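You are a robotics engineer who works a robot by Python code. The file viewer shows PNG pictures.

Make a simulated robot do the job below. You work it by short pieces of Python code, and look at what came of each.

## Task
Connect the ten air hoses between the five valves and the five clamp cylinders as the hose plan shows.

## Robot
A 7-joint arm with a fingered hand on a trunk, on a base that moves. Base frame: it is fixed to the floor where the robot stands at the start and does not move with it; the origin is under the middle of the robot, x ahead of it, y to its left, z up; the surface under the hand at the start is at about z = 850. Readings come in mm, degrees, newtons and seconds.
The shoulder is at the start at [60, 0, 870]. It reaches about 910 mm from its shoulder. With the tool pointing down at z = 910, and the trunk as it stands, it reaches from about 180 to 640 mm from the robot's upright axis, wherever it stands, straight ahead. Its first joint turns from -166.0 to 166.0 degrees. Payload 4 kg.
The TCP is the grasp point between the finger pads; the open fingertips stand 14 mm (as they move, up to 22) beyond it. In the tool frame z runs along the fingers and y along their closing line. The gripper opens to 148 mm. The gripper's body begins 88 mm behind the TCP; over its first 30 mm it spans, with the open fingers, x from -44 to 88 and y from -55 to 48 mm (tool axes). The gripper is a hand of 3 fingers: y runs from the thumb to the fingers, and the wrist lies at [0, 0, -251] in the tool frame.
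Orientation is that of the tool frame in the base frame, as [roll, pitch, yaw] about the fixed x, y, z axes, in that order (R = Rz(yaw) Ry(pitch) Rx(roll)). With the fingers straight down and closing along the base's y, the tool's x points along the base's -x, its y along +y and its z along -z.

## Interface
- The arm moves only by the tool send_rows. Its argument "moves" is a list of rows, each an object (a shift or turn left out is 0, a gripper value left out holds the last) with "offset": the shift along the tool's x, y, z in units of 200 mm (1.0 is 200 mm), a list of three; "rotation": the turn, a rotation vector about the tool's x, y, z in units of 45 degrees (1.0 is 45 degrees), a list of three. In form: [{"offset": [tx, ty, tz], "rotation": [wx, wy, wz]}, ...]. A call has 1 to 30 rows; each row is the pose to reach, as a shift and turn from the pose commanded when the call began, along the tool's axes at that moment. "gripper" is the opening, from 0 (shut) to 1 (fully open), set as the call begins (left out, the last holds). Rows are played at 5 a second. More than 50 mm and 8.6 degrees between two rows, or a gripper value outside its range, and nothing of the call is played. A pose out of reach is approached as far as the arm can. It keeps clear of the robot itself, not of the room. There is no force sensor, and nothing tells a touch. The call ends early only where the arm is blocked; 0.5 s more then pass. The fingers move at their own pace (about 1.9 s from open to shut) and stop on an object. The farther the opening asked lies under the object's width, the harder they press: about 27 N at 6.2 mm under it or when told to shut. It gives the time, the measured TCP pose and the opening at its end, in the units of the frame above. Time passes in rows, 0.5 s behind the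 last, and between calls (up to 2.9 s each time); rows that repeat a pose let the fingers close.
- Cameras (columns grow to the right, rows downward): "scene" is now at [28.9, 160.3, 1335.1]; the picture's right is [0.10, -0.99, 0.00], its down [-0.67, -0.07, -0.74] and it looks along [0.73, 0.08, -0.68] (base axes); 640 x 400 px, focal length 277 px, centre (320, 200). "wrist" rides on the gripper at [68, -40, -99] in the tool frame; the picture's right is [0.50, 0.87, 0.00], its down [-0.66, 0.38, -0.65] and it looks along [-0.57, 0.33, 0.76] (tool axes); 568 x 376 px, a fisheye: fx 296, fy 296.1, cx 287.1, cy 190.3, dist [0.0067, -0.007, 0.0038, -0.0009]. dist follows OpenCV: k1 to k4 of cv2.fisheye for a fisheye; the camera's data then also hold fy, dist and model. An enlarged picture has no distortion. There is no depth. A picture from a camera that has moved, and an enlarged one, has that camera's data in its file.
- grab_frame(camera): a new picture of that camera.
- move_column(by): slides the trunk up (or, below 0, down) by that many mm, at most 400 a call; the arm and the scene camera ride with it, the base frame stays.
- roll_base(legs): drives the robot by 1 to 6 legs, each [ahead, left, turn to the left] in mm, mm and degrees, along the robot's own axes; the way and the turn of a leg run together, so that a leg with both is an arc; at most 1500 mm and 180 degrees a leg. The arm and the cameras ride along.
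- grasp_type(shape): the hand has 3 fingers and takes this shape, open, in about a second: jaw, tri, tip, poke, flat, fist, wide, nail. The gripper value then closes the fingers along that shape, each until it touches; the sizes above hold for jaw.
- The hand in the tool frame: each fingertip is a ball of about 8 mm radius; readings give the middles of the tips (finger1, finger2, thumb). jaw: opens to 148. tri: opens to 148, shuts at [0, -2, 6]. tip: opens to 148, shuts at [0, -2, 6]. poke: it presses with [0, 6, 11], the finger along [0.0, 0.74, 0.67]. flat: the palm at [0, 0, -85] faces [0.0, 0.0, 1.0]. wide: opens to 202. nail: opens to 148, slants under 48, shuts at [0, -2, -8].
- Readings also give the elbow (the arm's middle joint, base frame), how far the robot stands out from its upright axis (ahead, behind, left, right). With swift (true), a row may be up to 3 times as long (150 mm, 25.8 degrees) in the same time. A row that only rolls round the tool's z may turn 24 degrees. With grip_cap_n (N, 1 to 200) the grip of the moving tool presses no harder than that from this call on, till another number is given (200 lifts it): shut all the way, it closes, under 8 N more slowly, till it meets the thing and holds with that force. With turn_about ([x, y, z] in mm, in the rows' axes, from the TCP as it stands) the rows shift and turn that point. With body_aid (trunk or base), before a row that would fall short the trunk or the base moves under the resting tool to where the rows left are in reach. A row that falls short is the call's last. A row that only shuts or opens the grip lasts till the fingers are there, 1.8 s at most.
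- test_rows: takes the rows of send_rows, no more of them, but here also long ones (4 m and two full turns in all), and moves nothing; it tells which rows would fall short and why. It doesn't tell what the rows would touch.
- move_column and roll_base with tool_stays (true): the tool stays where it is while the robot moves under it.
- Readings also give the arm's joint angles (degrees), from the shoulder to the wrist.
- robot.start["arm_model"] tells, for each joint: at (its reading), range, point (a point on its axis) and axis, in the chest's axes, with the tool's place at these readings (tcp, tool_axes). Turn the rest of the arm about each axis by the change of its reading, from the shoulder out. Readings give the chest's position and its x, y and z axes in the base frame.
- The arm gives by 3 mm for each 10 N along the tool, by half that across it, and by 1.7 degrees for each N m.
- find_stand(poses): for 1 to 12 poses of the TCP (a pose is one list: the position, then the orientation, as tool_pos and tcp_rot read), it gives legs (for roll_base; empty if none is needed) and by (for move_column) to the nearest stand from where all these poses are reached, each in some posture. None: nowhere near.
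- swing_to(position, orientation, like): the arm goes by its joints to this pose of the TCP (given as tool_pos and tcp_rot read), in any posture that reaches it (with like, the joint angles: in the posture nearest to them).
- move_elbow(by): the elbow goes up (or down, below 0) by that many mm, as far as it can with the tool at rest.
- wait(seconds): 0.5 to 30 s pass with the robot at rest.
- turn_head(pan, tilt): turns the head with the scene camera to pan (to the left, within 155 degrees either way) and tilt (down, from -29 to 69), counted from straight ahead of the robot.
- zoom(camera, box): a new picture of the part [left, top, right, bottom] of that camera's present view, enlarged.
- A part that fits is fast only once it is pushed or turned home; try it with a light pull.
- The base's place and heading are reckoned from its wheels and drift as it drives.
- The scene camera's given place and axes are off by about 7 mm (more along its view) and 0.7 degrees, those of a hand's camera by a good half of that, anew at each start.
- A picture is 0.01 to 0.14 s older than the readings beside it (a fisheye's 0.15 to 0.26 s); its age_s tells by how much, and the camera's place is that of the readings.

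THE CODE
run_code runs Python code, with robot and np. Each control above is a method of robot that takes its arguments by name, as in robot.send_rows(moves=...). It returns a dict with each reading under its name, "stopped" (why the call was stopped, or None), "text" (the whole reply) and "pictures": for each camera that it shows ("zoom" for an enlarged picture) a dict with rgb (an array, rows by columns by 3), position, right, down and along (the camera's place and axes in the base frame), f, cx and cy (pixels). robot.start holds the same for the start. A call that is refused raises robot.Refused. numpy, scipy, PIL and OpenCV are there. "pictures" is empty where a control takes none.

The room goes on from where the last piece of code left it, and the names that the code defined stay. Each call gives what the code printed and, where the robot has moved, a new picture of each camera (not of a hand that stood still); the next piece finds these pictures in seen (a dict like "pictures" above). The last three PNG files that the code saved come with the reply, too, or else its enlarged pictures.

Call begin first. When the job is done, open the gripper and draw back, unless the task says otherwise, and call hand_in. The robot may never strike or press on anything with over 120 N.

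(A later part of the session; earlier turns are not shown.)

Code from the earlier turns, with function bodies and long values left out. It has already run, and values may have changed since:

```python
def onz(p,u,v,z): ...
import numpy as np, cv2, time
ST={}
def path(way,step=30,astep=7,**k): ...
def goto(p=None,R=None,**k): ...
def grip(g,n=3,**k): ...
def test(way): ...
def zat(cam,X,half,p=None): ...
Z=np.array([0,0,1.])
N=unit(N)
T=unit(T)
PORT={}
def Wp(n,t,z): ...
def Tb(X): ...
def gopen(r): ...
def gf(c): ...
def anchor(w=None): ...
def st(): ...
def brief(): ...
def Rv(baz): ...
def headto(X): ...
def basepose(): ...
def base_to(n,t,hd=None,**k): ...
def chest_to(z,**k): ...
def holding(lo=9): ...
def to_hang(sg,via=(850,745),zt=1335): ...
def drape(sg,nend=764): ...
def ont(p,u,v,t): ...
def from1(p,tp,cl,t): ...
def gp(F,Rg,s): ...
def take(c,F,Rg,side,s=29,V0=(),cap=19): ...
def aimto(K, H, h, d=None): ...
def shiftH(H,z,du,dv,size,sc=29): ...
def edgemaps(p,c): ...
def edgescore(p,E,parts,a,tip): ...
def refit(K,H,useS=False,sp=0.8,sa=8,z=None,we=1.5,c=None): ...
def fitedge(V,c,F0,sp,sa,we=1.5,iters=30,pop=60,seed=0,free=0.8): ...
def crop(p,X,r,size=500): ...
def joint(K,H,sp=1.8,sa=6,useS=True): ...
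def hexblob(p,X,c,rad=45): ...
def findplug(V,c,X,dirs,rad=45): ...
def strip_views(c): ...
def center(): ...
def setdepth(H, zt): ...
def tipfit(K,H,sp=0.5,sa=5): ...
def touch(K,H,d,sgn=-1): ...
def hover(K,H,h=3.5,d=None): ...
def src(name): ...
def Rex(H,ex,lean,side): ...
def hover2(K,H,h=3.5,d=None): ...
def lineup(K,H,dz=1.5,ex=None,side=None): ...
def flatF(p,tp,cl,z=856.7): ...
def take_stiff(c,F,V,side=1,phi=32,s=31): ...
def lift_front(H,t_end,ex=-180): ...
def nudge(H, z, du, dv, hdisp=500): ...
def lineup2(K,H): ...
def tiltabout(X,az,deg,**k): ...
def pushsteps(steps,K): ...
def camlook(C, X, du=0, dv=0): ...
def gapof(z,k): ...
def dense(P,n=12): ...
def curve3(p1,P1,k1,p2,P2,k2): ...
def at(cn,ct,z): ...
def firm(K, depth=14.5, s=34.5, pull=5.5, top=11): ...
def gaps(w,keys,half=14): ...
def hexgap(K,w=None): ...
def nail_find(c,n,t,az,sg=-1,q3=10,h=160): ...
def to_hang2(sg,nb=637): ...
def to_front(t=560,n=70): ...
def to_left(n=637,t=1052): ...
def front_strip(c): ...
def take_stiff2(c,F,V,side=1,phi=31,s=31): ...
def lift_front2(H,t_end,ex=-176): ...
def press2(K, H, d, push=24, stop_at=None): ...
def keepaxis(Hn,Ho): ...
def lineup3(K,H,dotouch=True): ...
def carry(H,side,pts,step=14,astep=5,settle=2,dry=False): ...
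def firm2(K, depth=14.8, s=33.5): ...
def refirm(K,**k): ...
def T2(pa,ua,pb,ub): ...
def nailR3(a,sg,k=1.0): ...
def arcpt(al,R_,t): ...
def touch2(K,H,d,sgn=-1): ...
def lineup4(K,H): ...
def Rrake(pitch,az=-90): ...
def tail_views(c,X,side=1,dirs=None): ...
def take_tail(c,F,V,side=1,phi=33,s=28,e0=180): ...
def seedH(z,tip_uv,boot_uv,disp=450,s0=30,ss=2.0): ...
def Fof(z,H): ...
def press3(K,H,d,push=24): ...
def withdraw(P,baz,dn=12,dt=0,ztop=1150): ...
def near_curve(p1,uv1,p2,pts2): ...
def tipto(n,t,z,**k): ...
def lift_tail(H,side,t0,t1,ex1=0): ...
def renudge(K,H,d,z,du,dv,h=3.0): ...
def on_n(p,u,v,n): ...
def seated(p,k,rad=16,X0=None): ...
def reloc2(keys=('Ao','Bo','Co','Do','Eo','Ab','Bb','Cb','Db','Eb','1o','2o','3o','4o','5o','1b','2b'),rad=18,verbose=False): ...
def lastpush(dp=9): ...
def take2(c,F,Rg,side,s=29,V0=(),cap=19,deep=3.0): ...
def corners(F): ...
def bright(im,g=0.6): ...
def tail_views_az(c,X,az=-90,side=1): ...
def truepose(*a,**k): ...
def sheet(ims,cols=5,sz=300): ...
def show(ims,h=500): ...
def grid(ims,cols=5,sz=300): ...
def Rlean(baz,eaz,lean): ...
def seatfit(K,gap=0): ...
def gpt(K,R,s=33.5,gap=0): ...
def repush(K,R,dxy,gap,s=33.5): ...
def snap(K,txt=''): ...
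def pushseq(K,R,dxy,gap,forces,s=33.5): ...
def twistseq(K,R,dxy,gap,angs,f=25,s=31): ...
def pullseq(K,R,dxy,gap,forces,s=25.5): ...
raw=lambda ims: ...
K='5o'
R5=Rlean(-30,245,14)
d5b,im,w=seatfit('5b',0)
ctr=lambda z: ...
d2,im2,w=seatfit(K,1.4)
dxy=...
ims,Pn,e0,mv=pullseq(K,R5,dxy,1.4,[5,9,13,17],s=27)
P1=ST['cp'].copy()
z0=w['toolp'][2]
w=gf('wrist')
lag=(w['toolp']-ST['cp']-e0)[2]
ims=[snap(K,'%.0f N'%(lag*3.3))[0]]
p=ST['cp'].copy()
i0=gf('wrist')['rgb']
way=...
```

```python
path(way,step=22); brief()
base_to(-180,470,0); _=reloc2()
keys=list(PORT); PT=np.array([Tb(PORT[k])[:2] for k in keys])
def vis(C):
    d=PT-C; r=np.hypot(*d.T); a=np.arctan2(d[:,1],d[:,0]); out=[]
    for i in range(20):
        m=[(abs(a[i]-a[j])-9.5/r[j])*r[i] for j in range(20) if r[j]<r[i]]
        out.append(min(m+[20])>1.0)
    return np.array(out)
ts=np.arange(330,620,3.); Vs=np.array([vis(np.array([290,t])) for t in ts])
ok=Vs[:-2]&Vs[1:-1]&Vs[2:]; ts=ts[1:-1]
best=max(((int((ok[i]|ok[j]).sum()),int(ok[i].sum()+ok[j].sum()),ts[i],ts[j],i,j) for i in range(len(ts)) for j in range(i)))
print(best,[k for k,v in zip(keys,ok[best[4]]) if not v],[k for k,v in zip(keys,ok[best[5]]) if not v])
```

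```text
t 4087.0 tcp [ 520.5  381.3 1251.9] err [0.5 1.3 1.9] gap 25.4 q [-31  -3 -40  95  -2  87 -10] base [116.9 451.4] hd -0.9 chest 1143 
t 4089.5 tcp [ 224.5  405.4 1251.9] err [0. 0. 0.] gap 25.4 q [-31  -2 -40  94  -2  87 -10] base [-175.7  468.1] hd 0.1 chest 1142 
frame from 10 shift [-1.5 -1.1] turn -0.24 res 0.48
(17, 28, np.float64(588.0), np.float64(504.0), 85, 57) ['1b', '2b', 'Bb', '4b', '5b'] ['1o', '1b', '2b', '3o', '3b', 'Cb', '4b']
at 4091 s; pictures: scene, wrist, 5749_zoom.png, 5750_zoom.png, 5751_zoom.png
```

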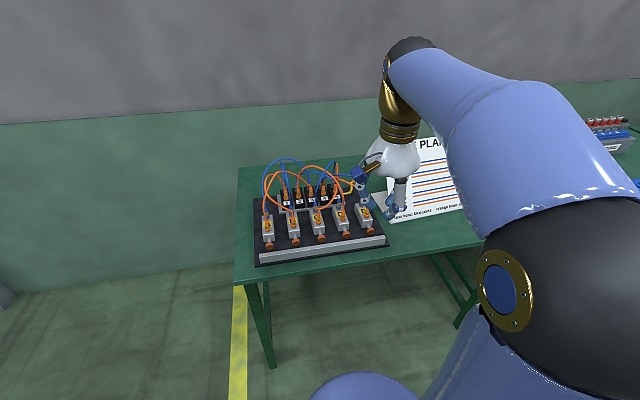

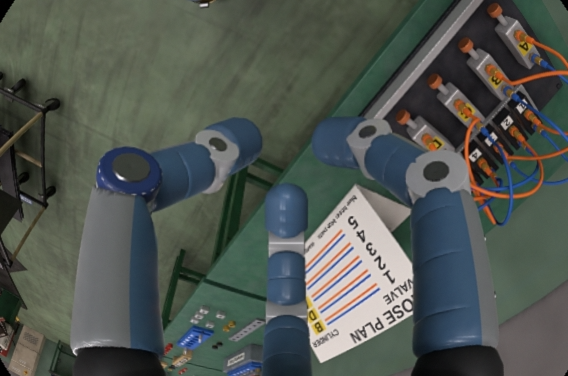

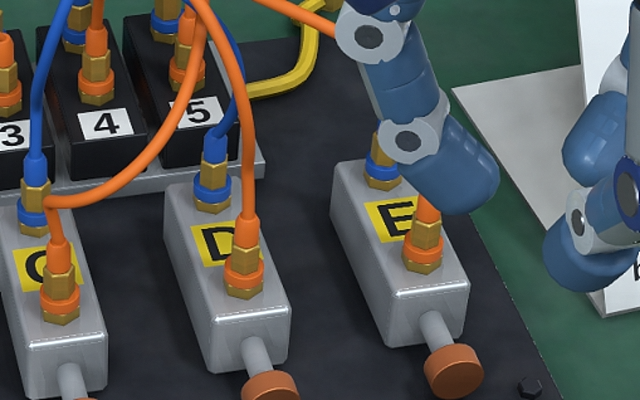

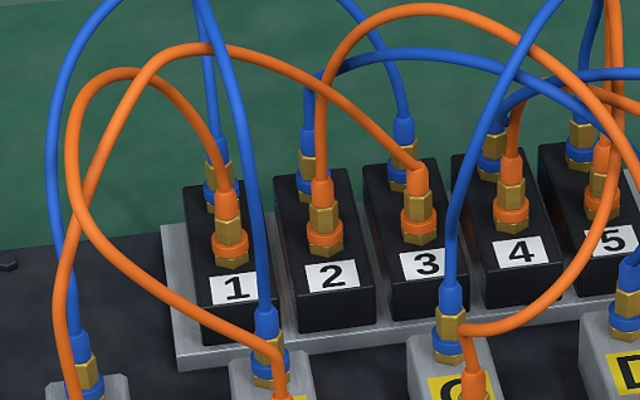

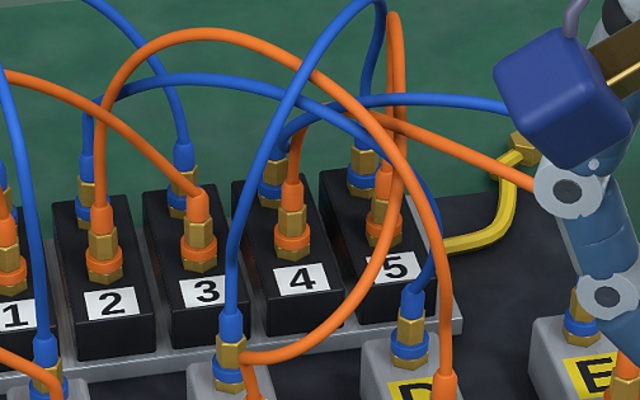

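```python
P,R=camlook(Wp(290,504,919),Wp(600,470,916),0,-20)
b=basepose(); way=[(Wp(b[0]+470,480,1200),Rv(150)),(P+130*Z-30*N,R),(P,R)]
t=test(way); print(t); assert 'every row is in reach' in t
path(way,step=22,settle=3); robot.wait(seconds=1); w=gf('wrist'); brief()
order=['Ao','Bo','Co','Do','Eo','Ab','Bb','Cb','Db','Eb','1o','2o','3o','4o','5o','1b','2b','3b','4b','5b']
grid(gaps(w,order,16),5,280)
P2,R2=camlook(Wp(290,588,919),Wp(600,480,916),0,-20)
t=test([(P2,R2)]); print(t); assert 'every row is in reach' in t
goto(P2,R2,step=15,settle=3); robot.wait(seconds=1); w=gf('wrist'); brief()
grid(gaps(w,order,16),5,280)
```

```text
every row is in reach
fingertips at the last pose, as now bent (base frame): [[257.0, 615.0, 942.0], [270.0, 598.0, 971.0], [261.0, 579.0, 942.0]]
t 4096.2 tcp [406.  490.  955.4] err [-0.4 -1.6  2.2] gap 25.4 q [  -9   42    0  137 -164   68  119] base [-174.   465.8] hd 0.4 chest 1142 
every row is in reach
fingertips at the last pose, as now bent (base frame): [[242.0, 670.0, 942.0], [252.0, 651.0, 971.0], [238.0, 634.0, 942.0]]
t 4098.7 tcp [400.6 549.1 953.9] err [-0.1 -0.6  0.6] gap 25.4 q [ -21   44    8  128 -130   68  110] base [-174.   465.7] hd 0.4 chest 1142
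at 4100 s; pictures: scene, wrist, s319.png, s320.png
```

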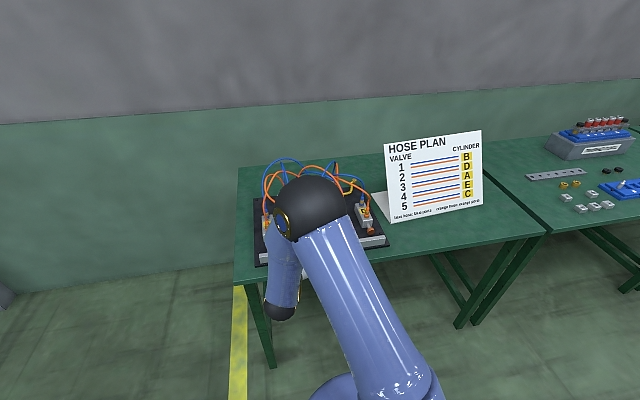

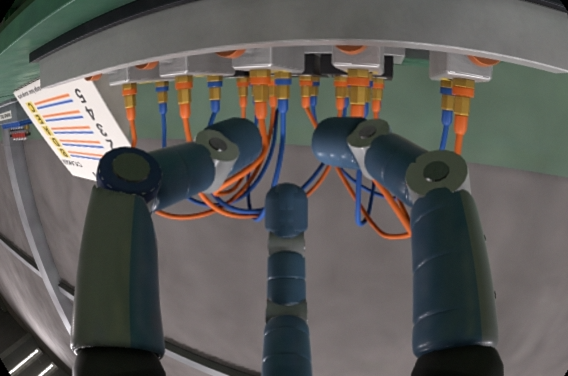

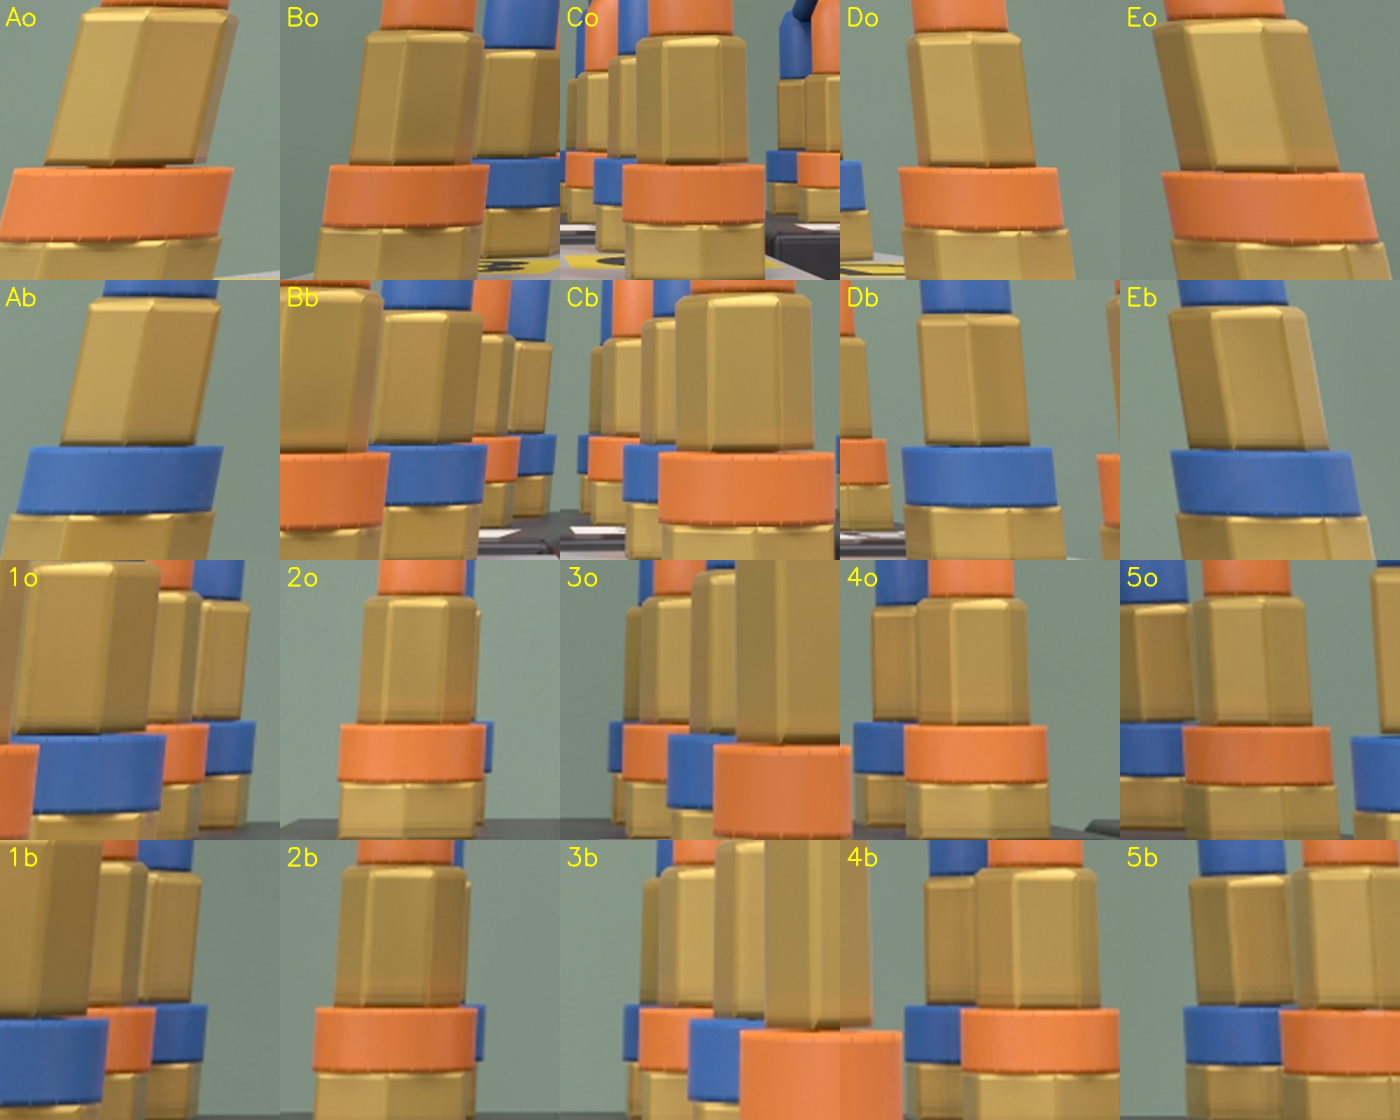

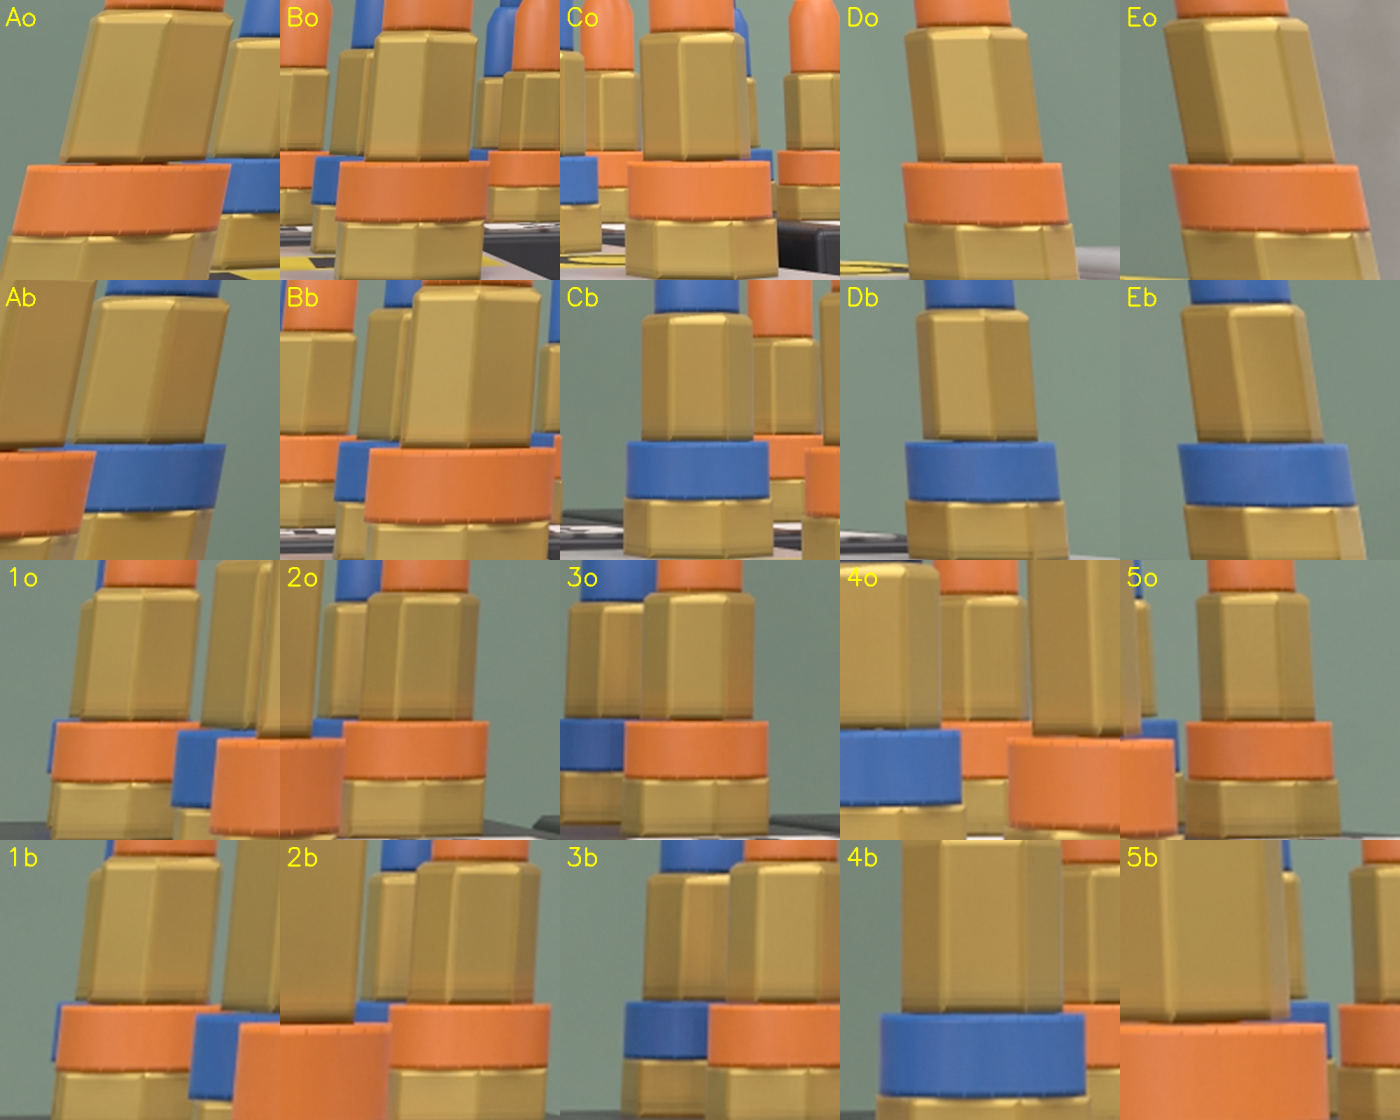

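```python
b=basepose(); way=[(P2+140*Z-60*N,R2),(Wp(b[0]+440,470,1200),Rv(140)),(Wp(b[0]+300,200,1250),Rv(80))]
t=test(way); print(t); assert 'every row is in reach' in t
path(way,step=25); grip(1.0,8,grip_cap_n=8); brief()
headto(Wp(650,470,980)); s=zat('scene',Wp(650,470,990),175); c_=zat('scene',Wp(620,0,990),170)
show([s['rgb']],900); show([c_['rgb'],robot.start['pictures']['scene']['rgb']],500)
```

```text
every row is in reach
fingertips at the last pose, as now bent (base frame): [[65.0, 262.0, 1245.0], [48.0, 230.0, 1245.0], [29.0, 261.0, 1245.0]]
t 4110.0 tcp [ 126.   199.5 1250.9] err [ 0.  -0.5  0.9] gap 147.0 q [ 17   0 -31  93   0  87  -8] base [-174.   465.8] hd 0.4 chest 1142
at 4111 s; pictures: scene, wrist, s321.png, s322.png
```

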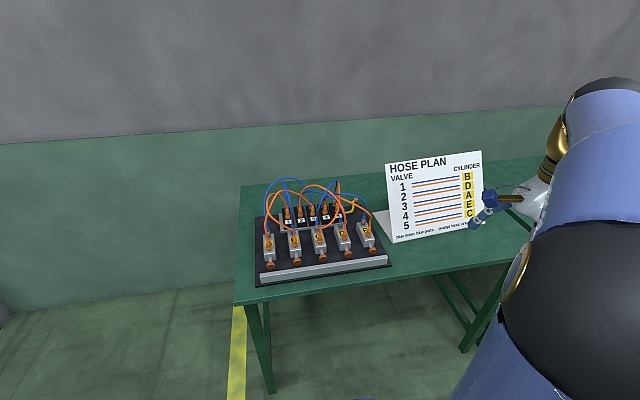

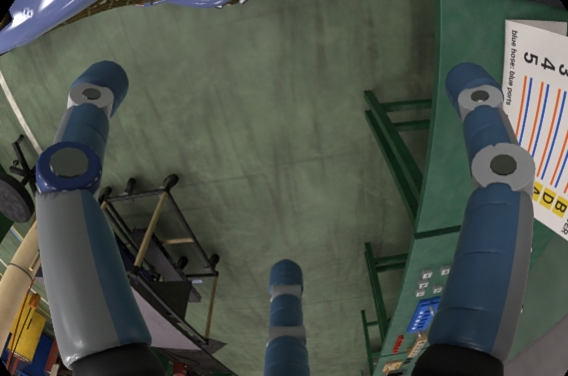

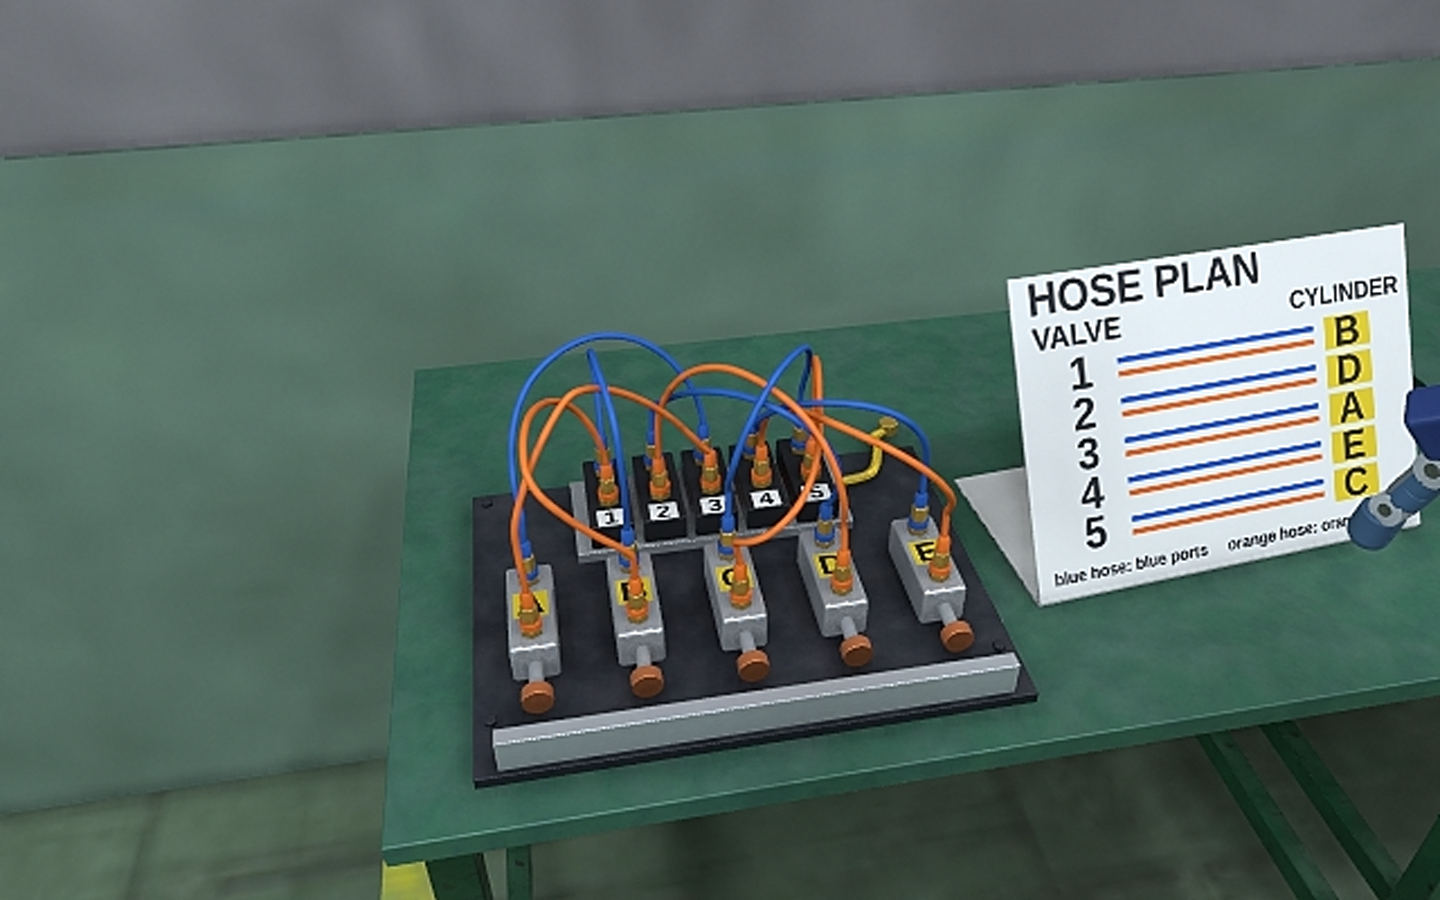

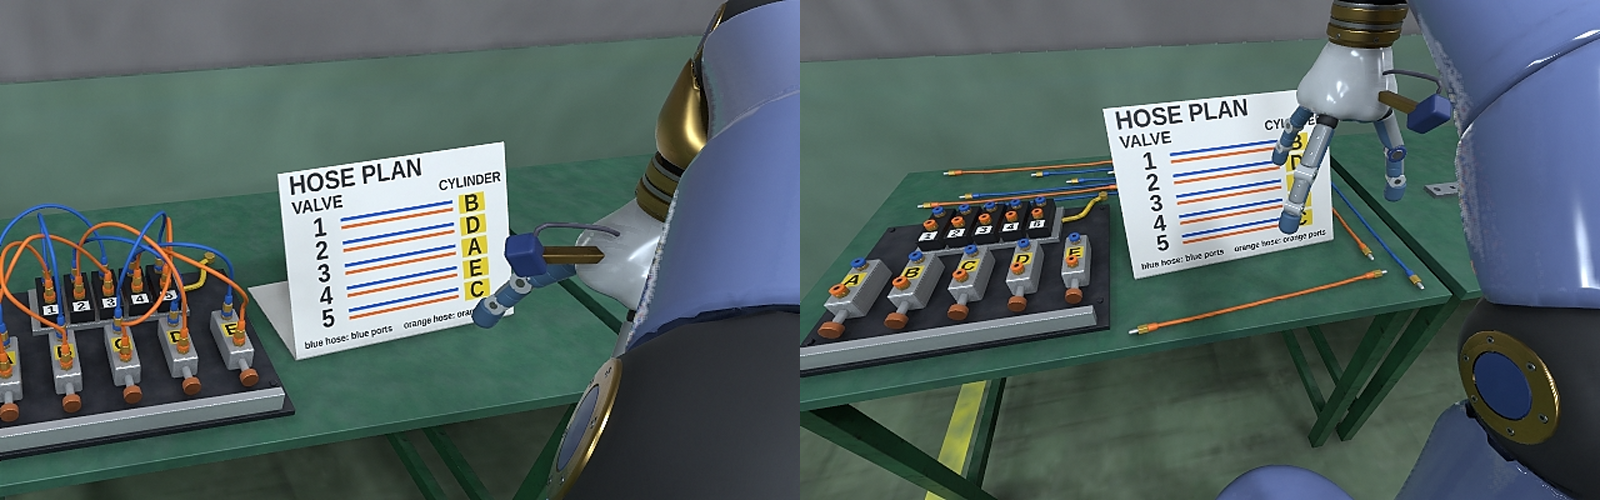

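```python
print('card corner',Tb(onz(s,1040/2.25,605/2.25,850)),'expected (545,184)')
robot.wait(seconds=30)
a=zat('scene',Wp(660,560,985),85); b_=zat('scene',Wp(660,390,985),85)
show([a['rgb'],b_['rgb']],520)
```

```text
card corner [542.  188.9 850. ] expected (545,184)
at 4141 s; pictures: scene, wrist, s323.png
```

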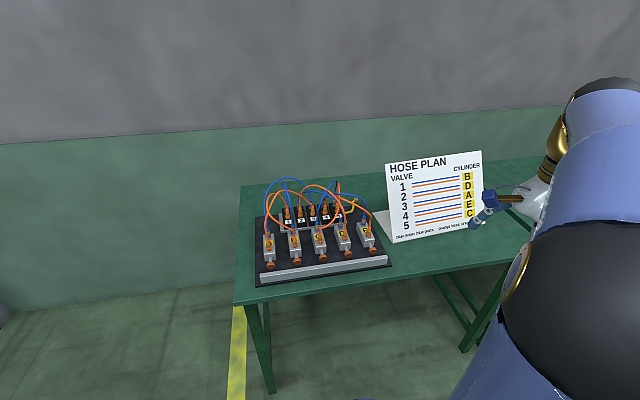

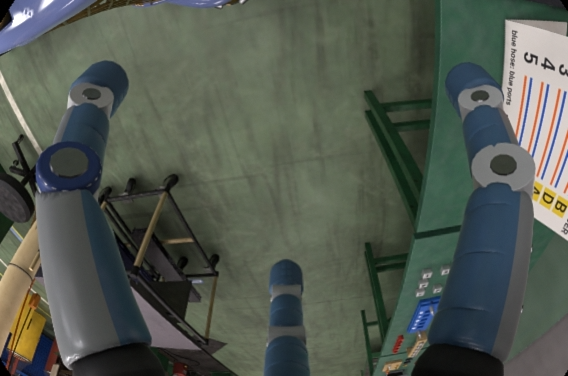

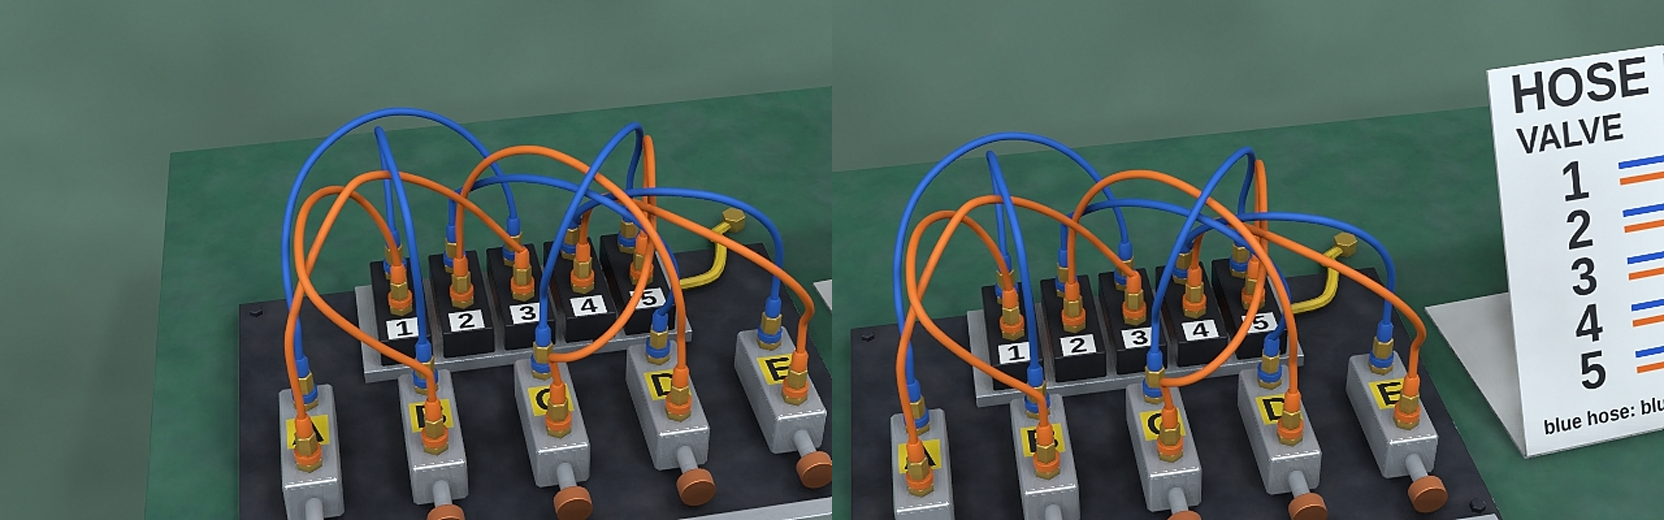

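Request:
hand_in()

```text
Handed in.
```

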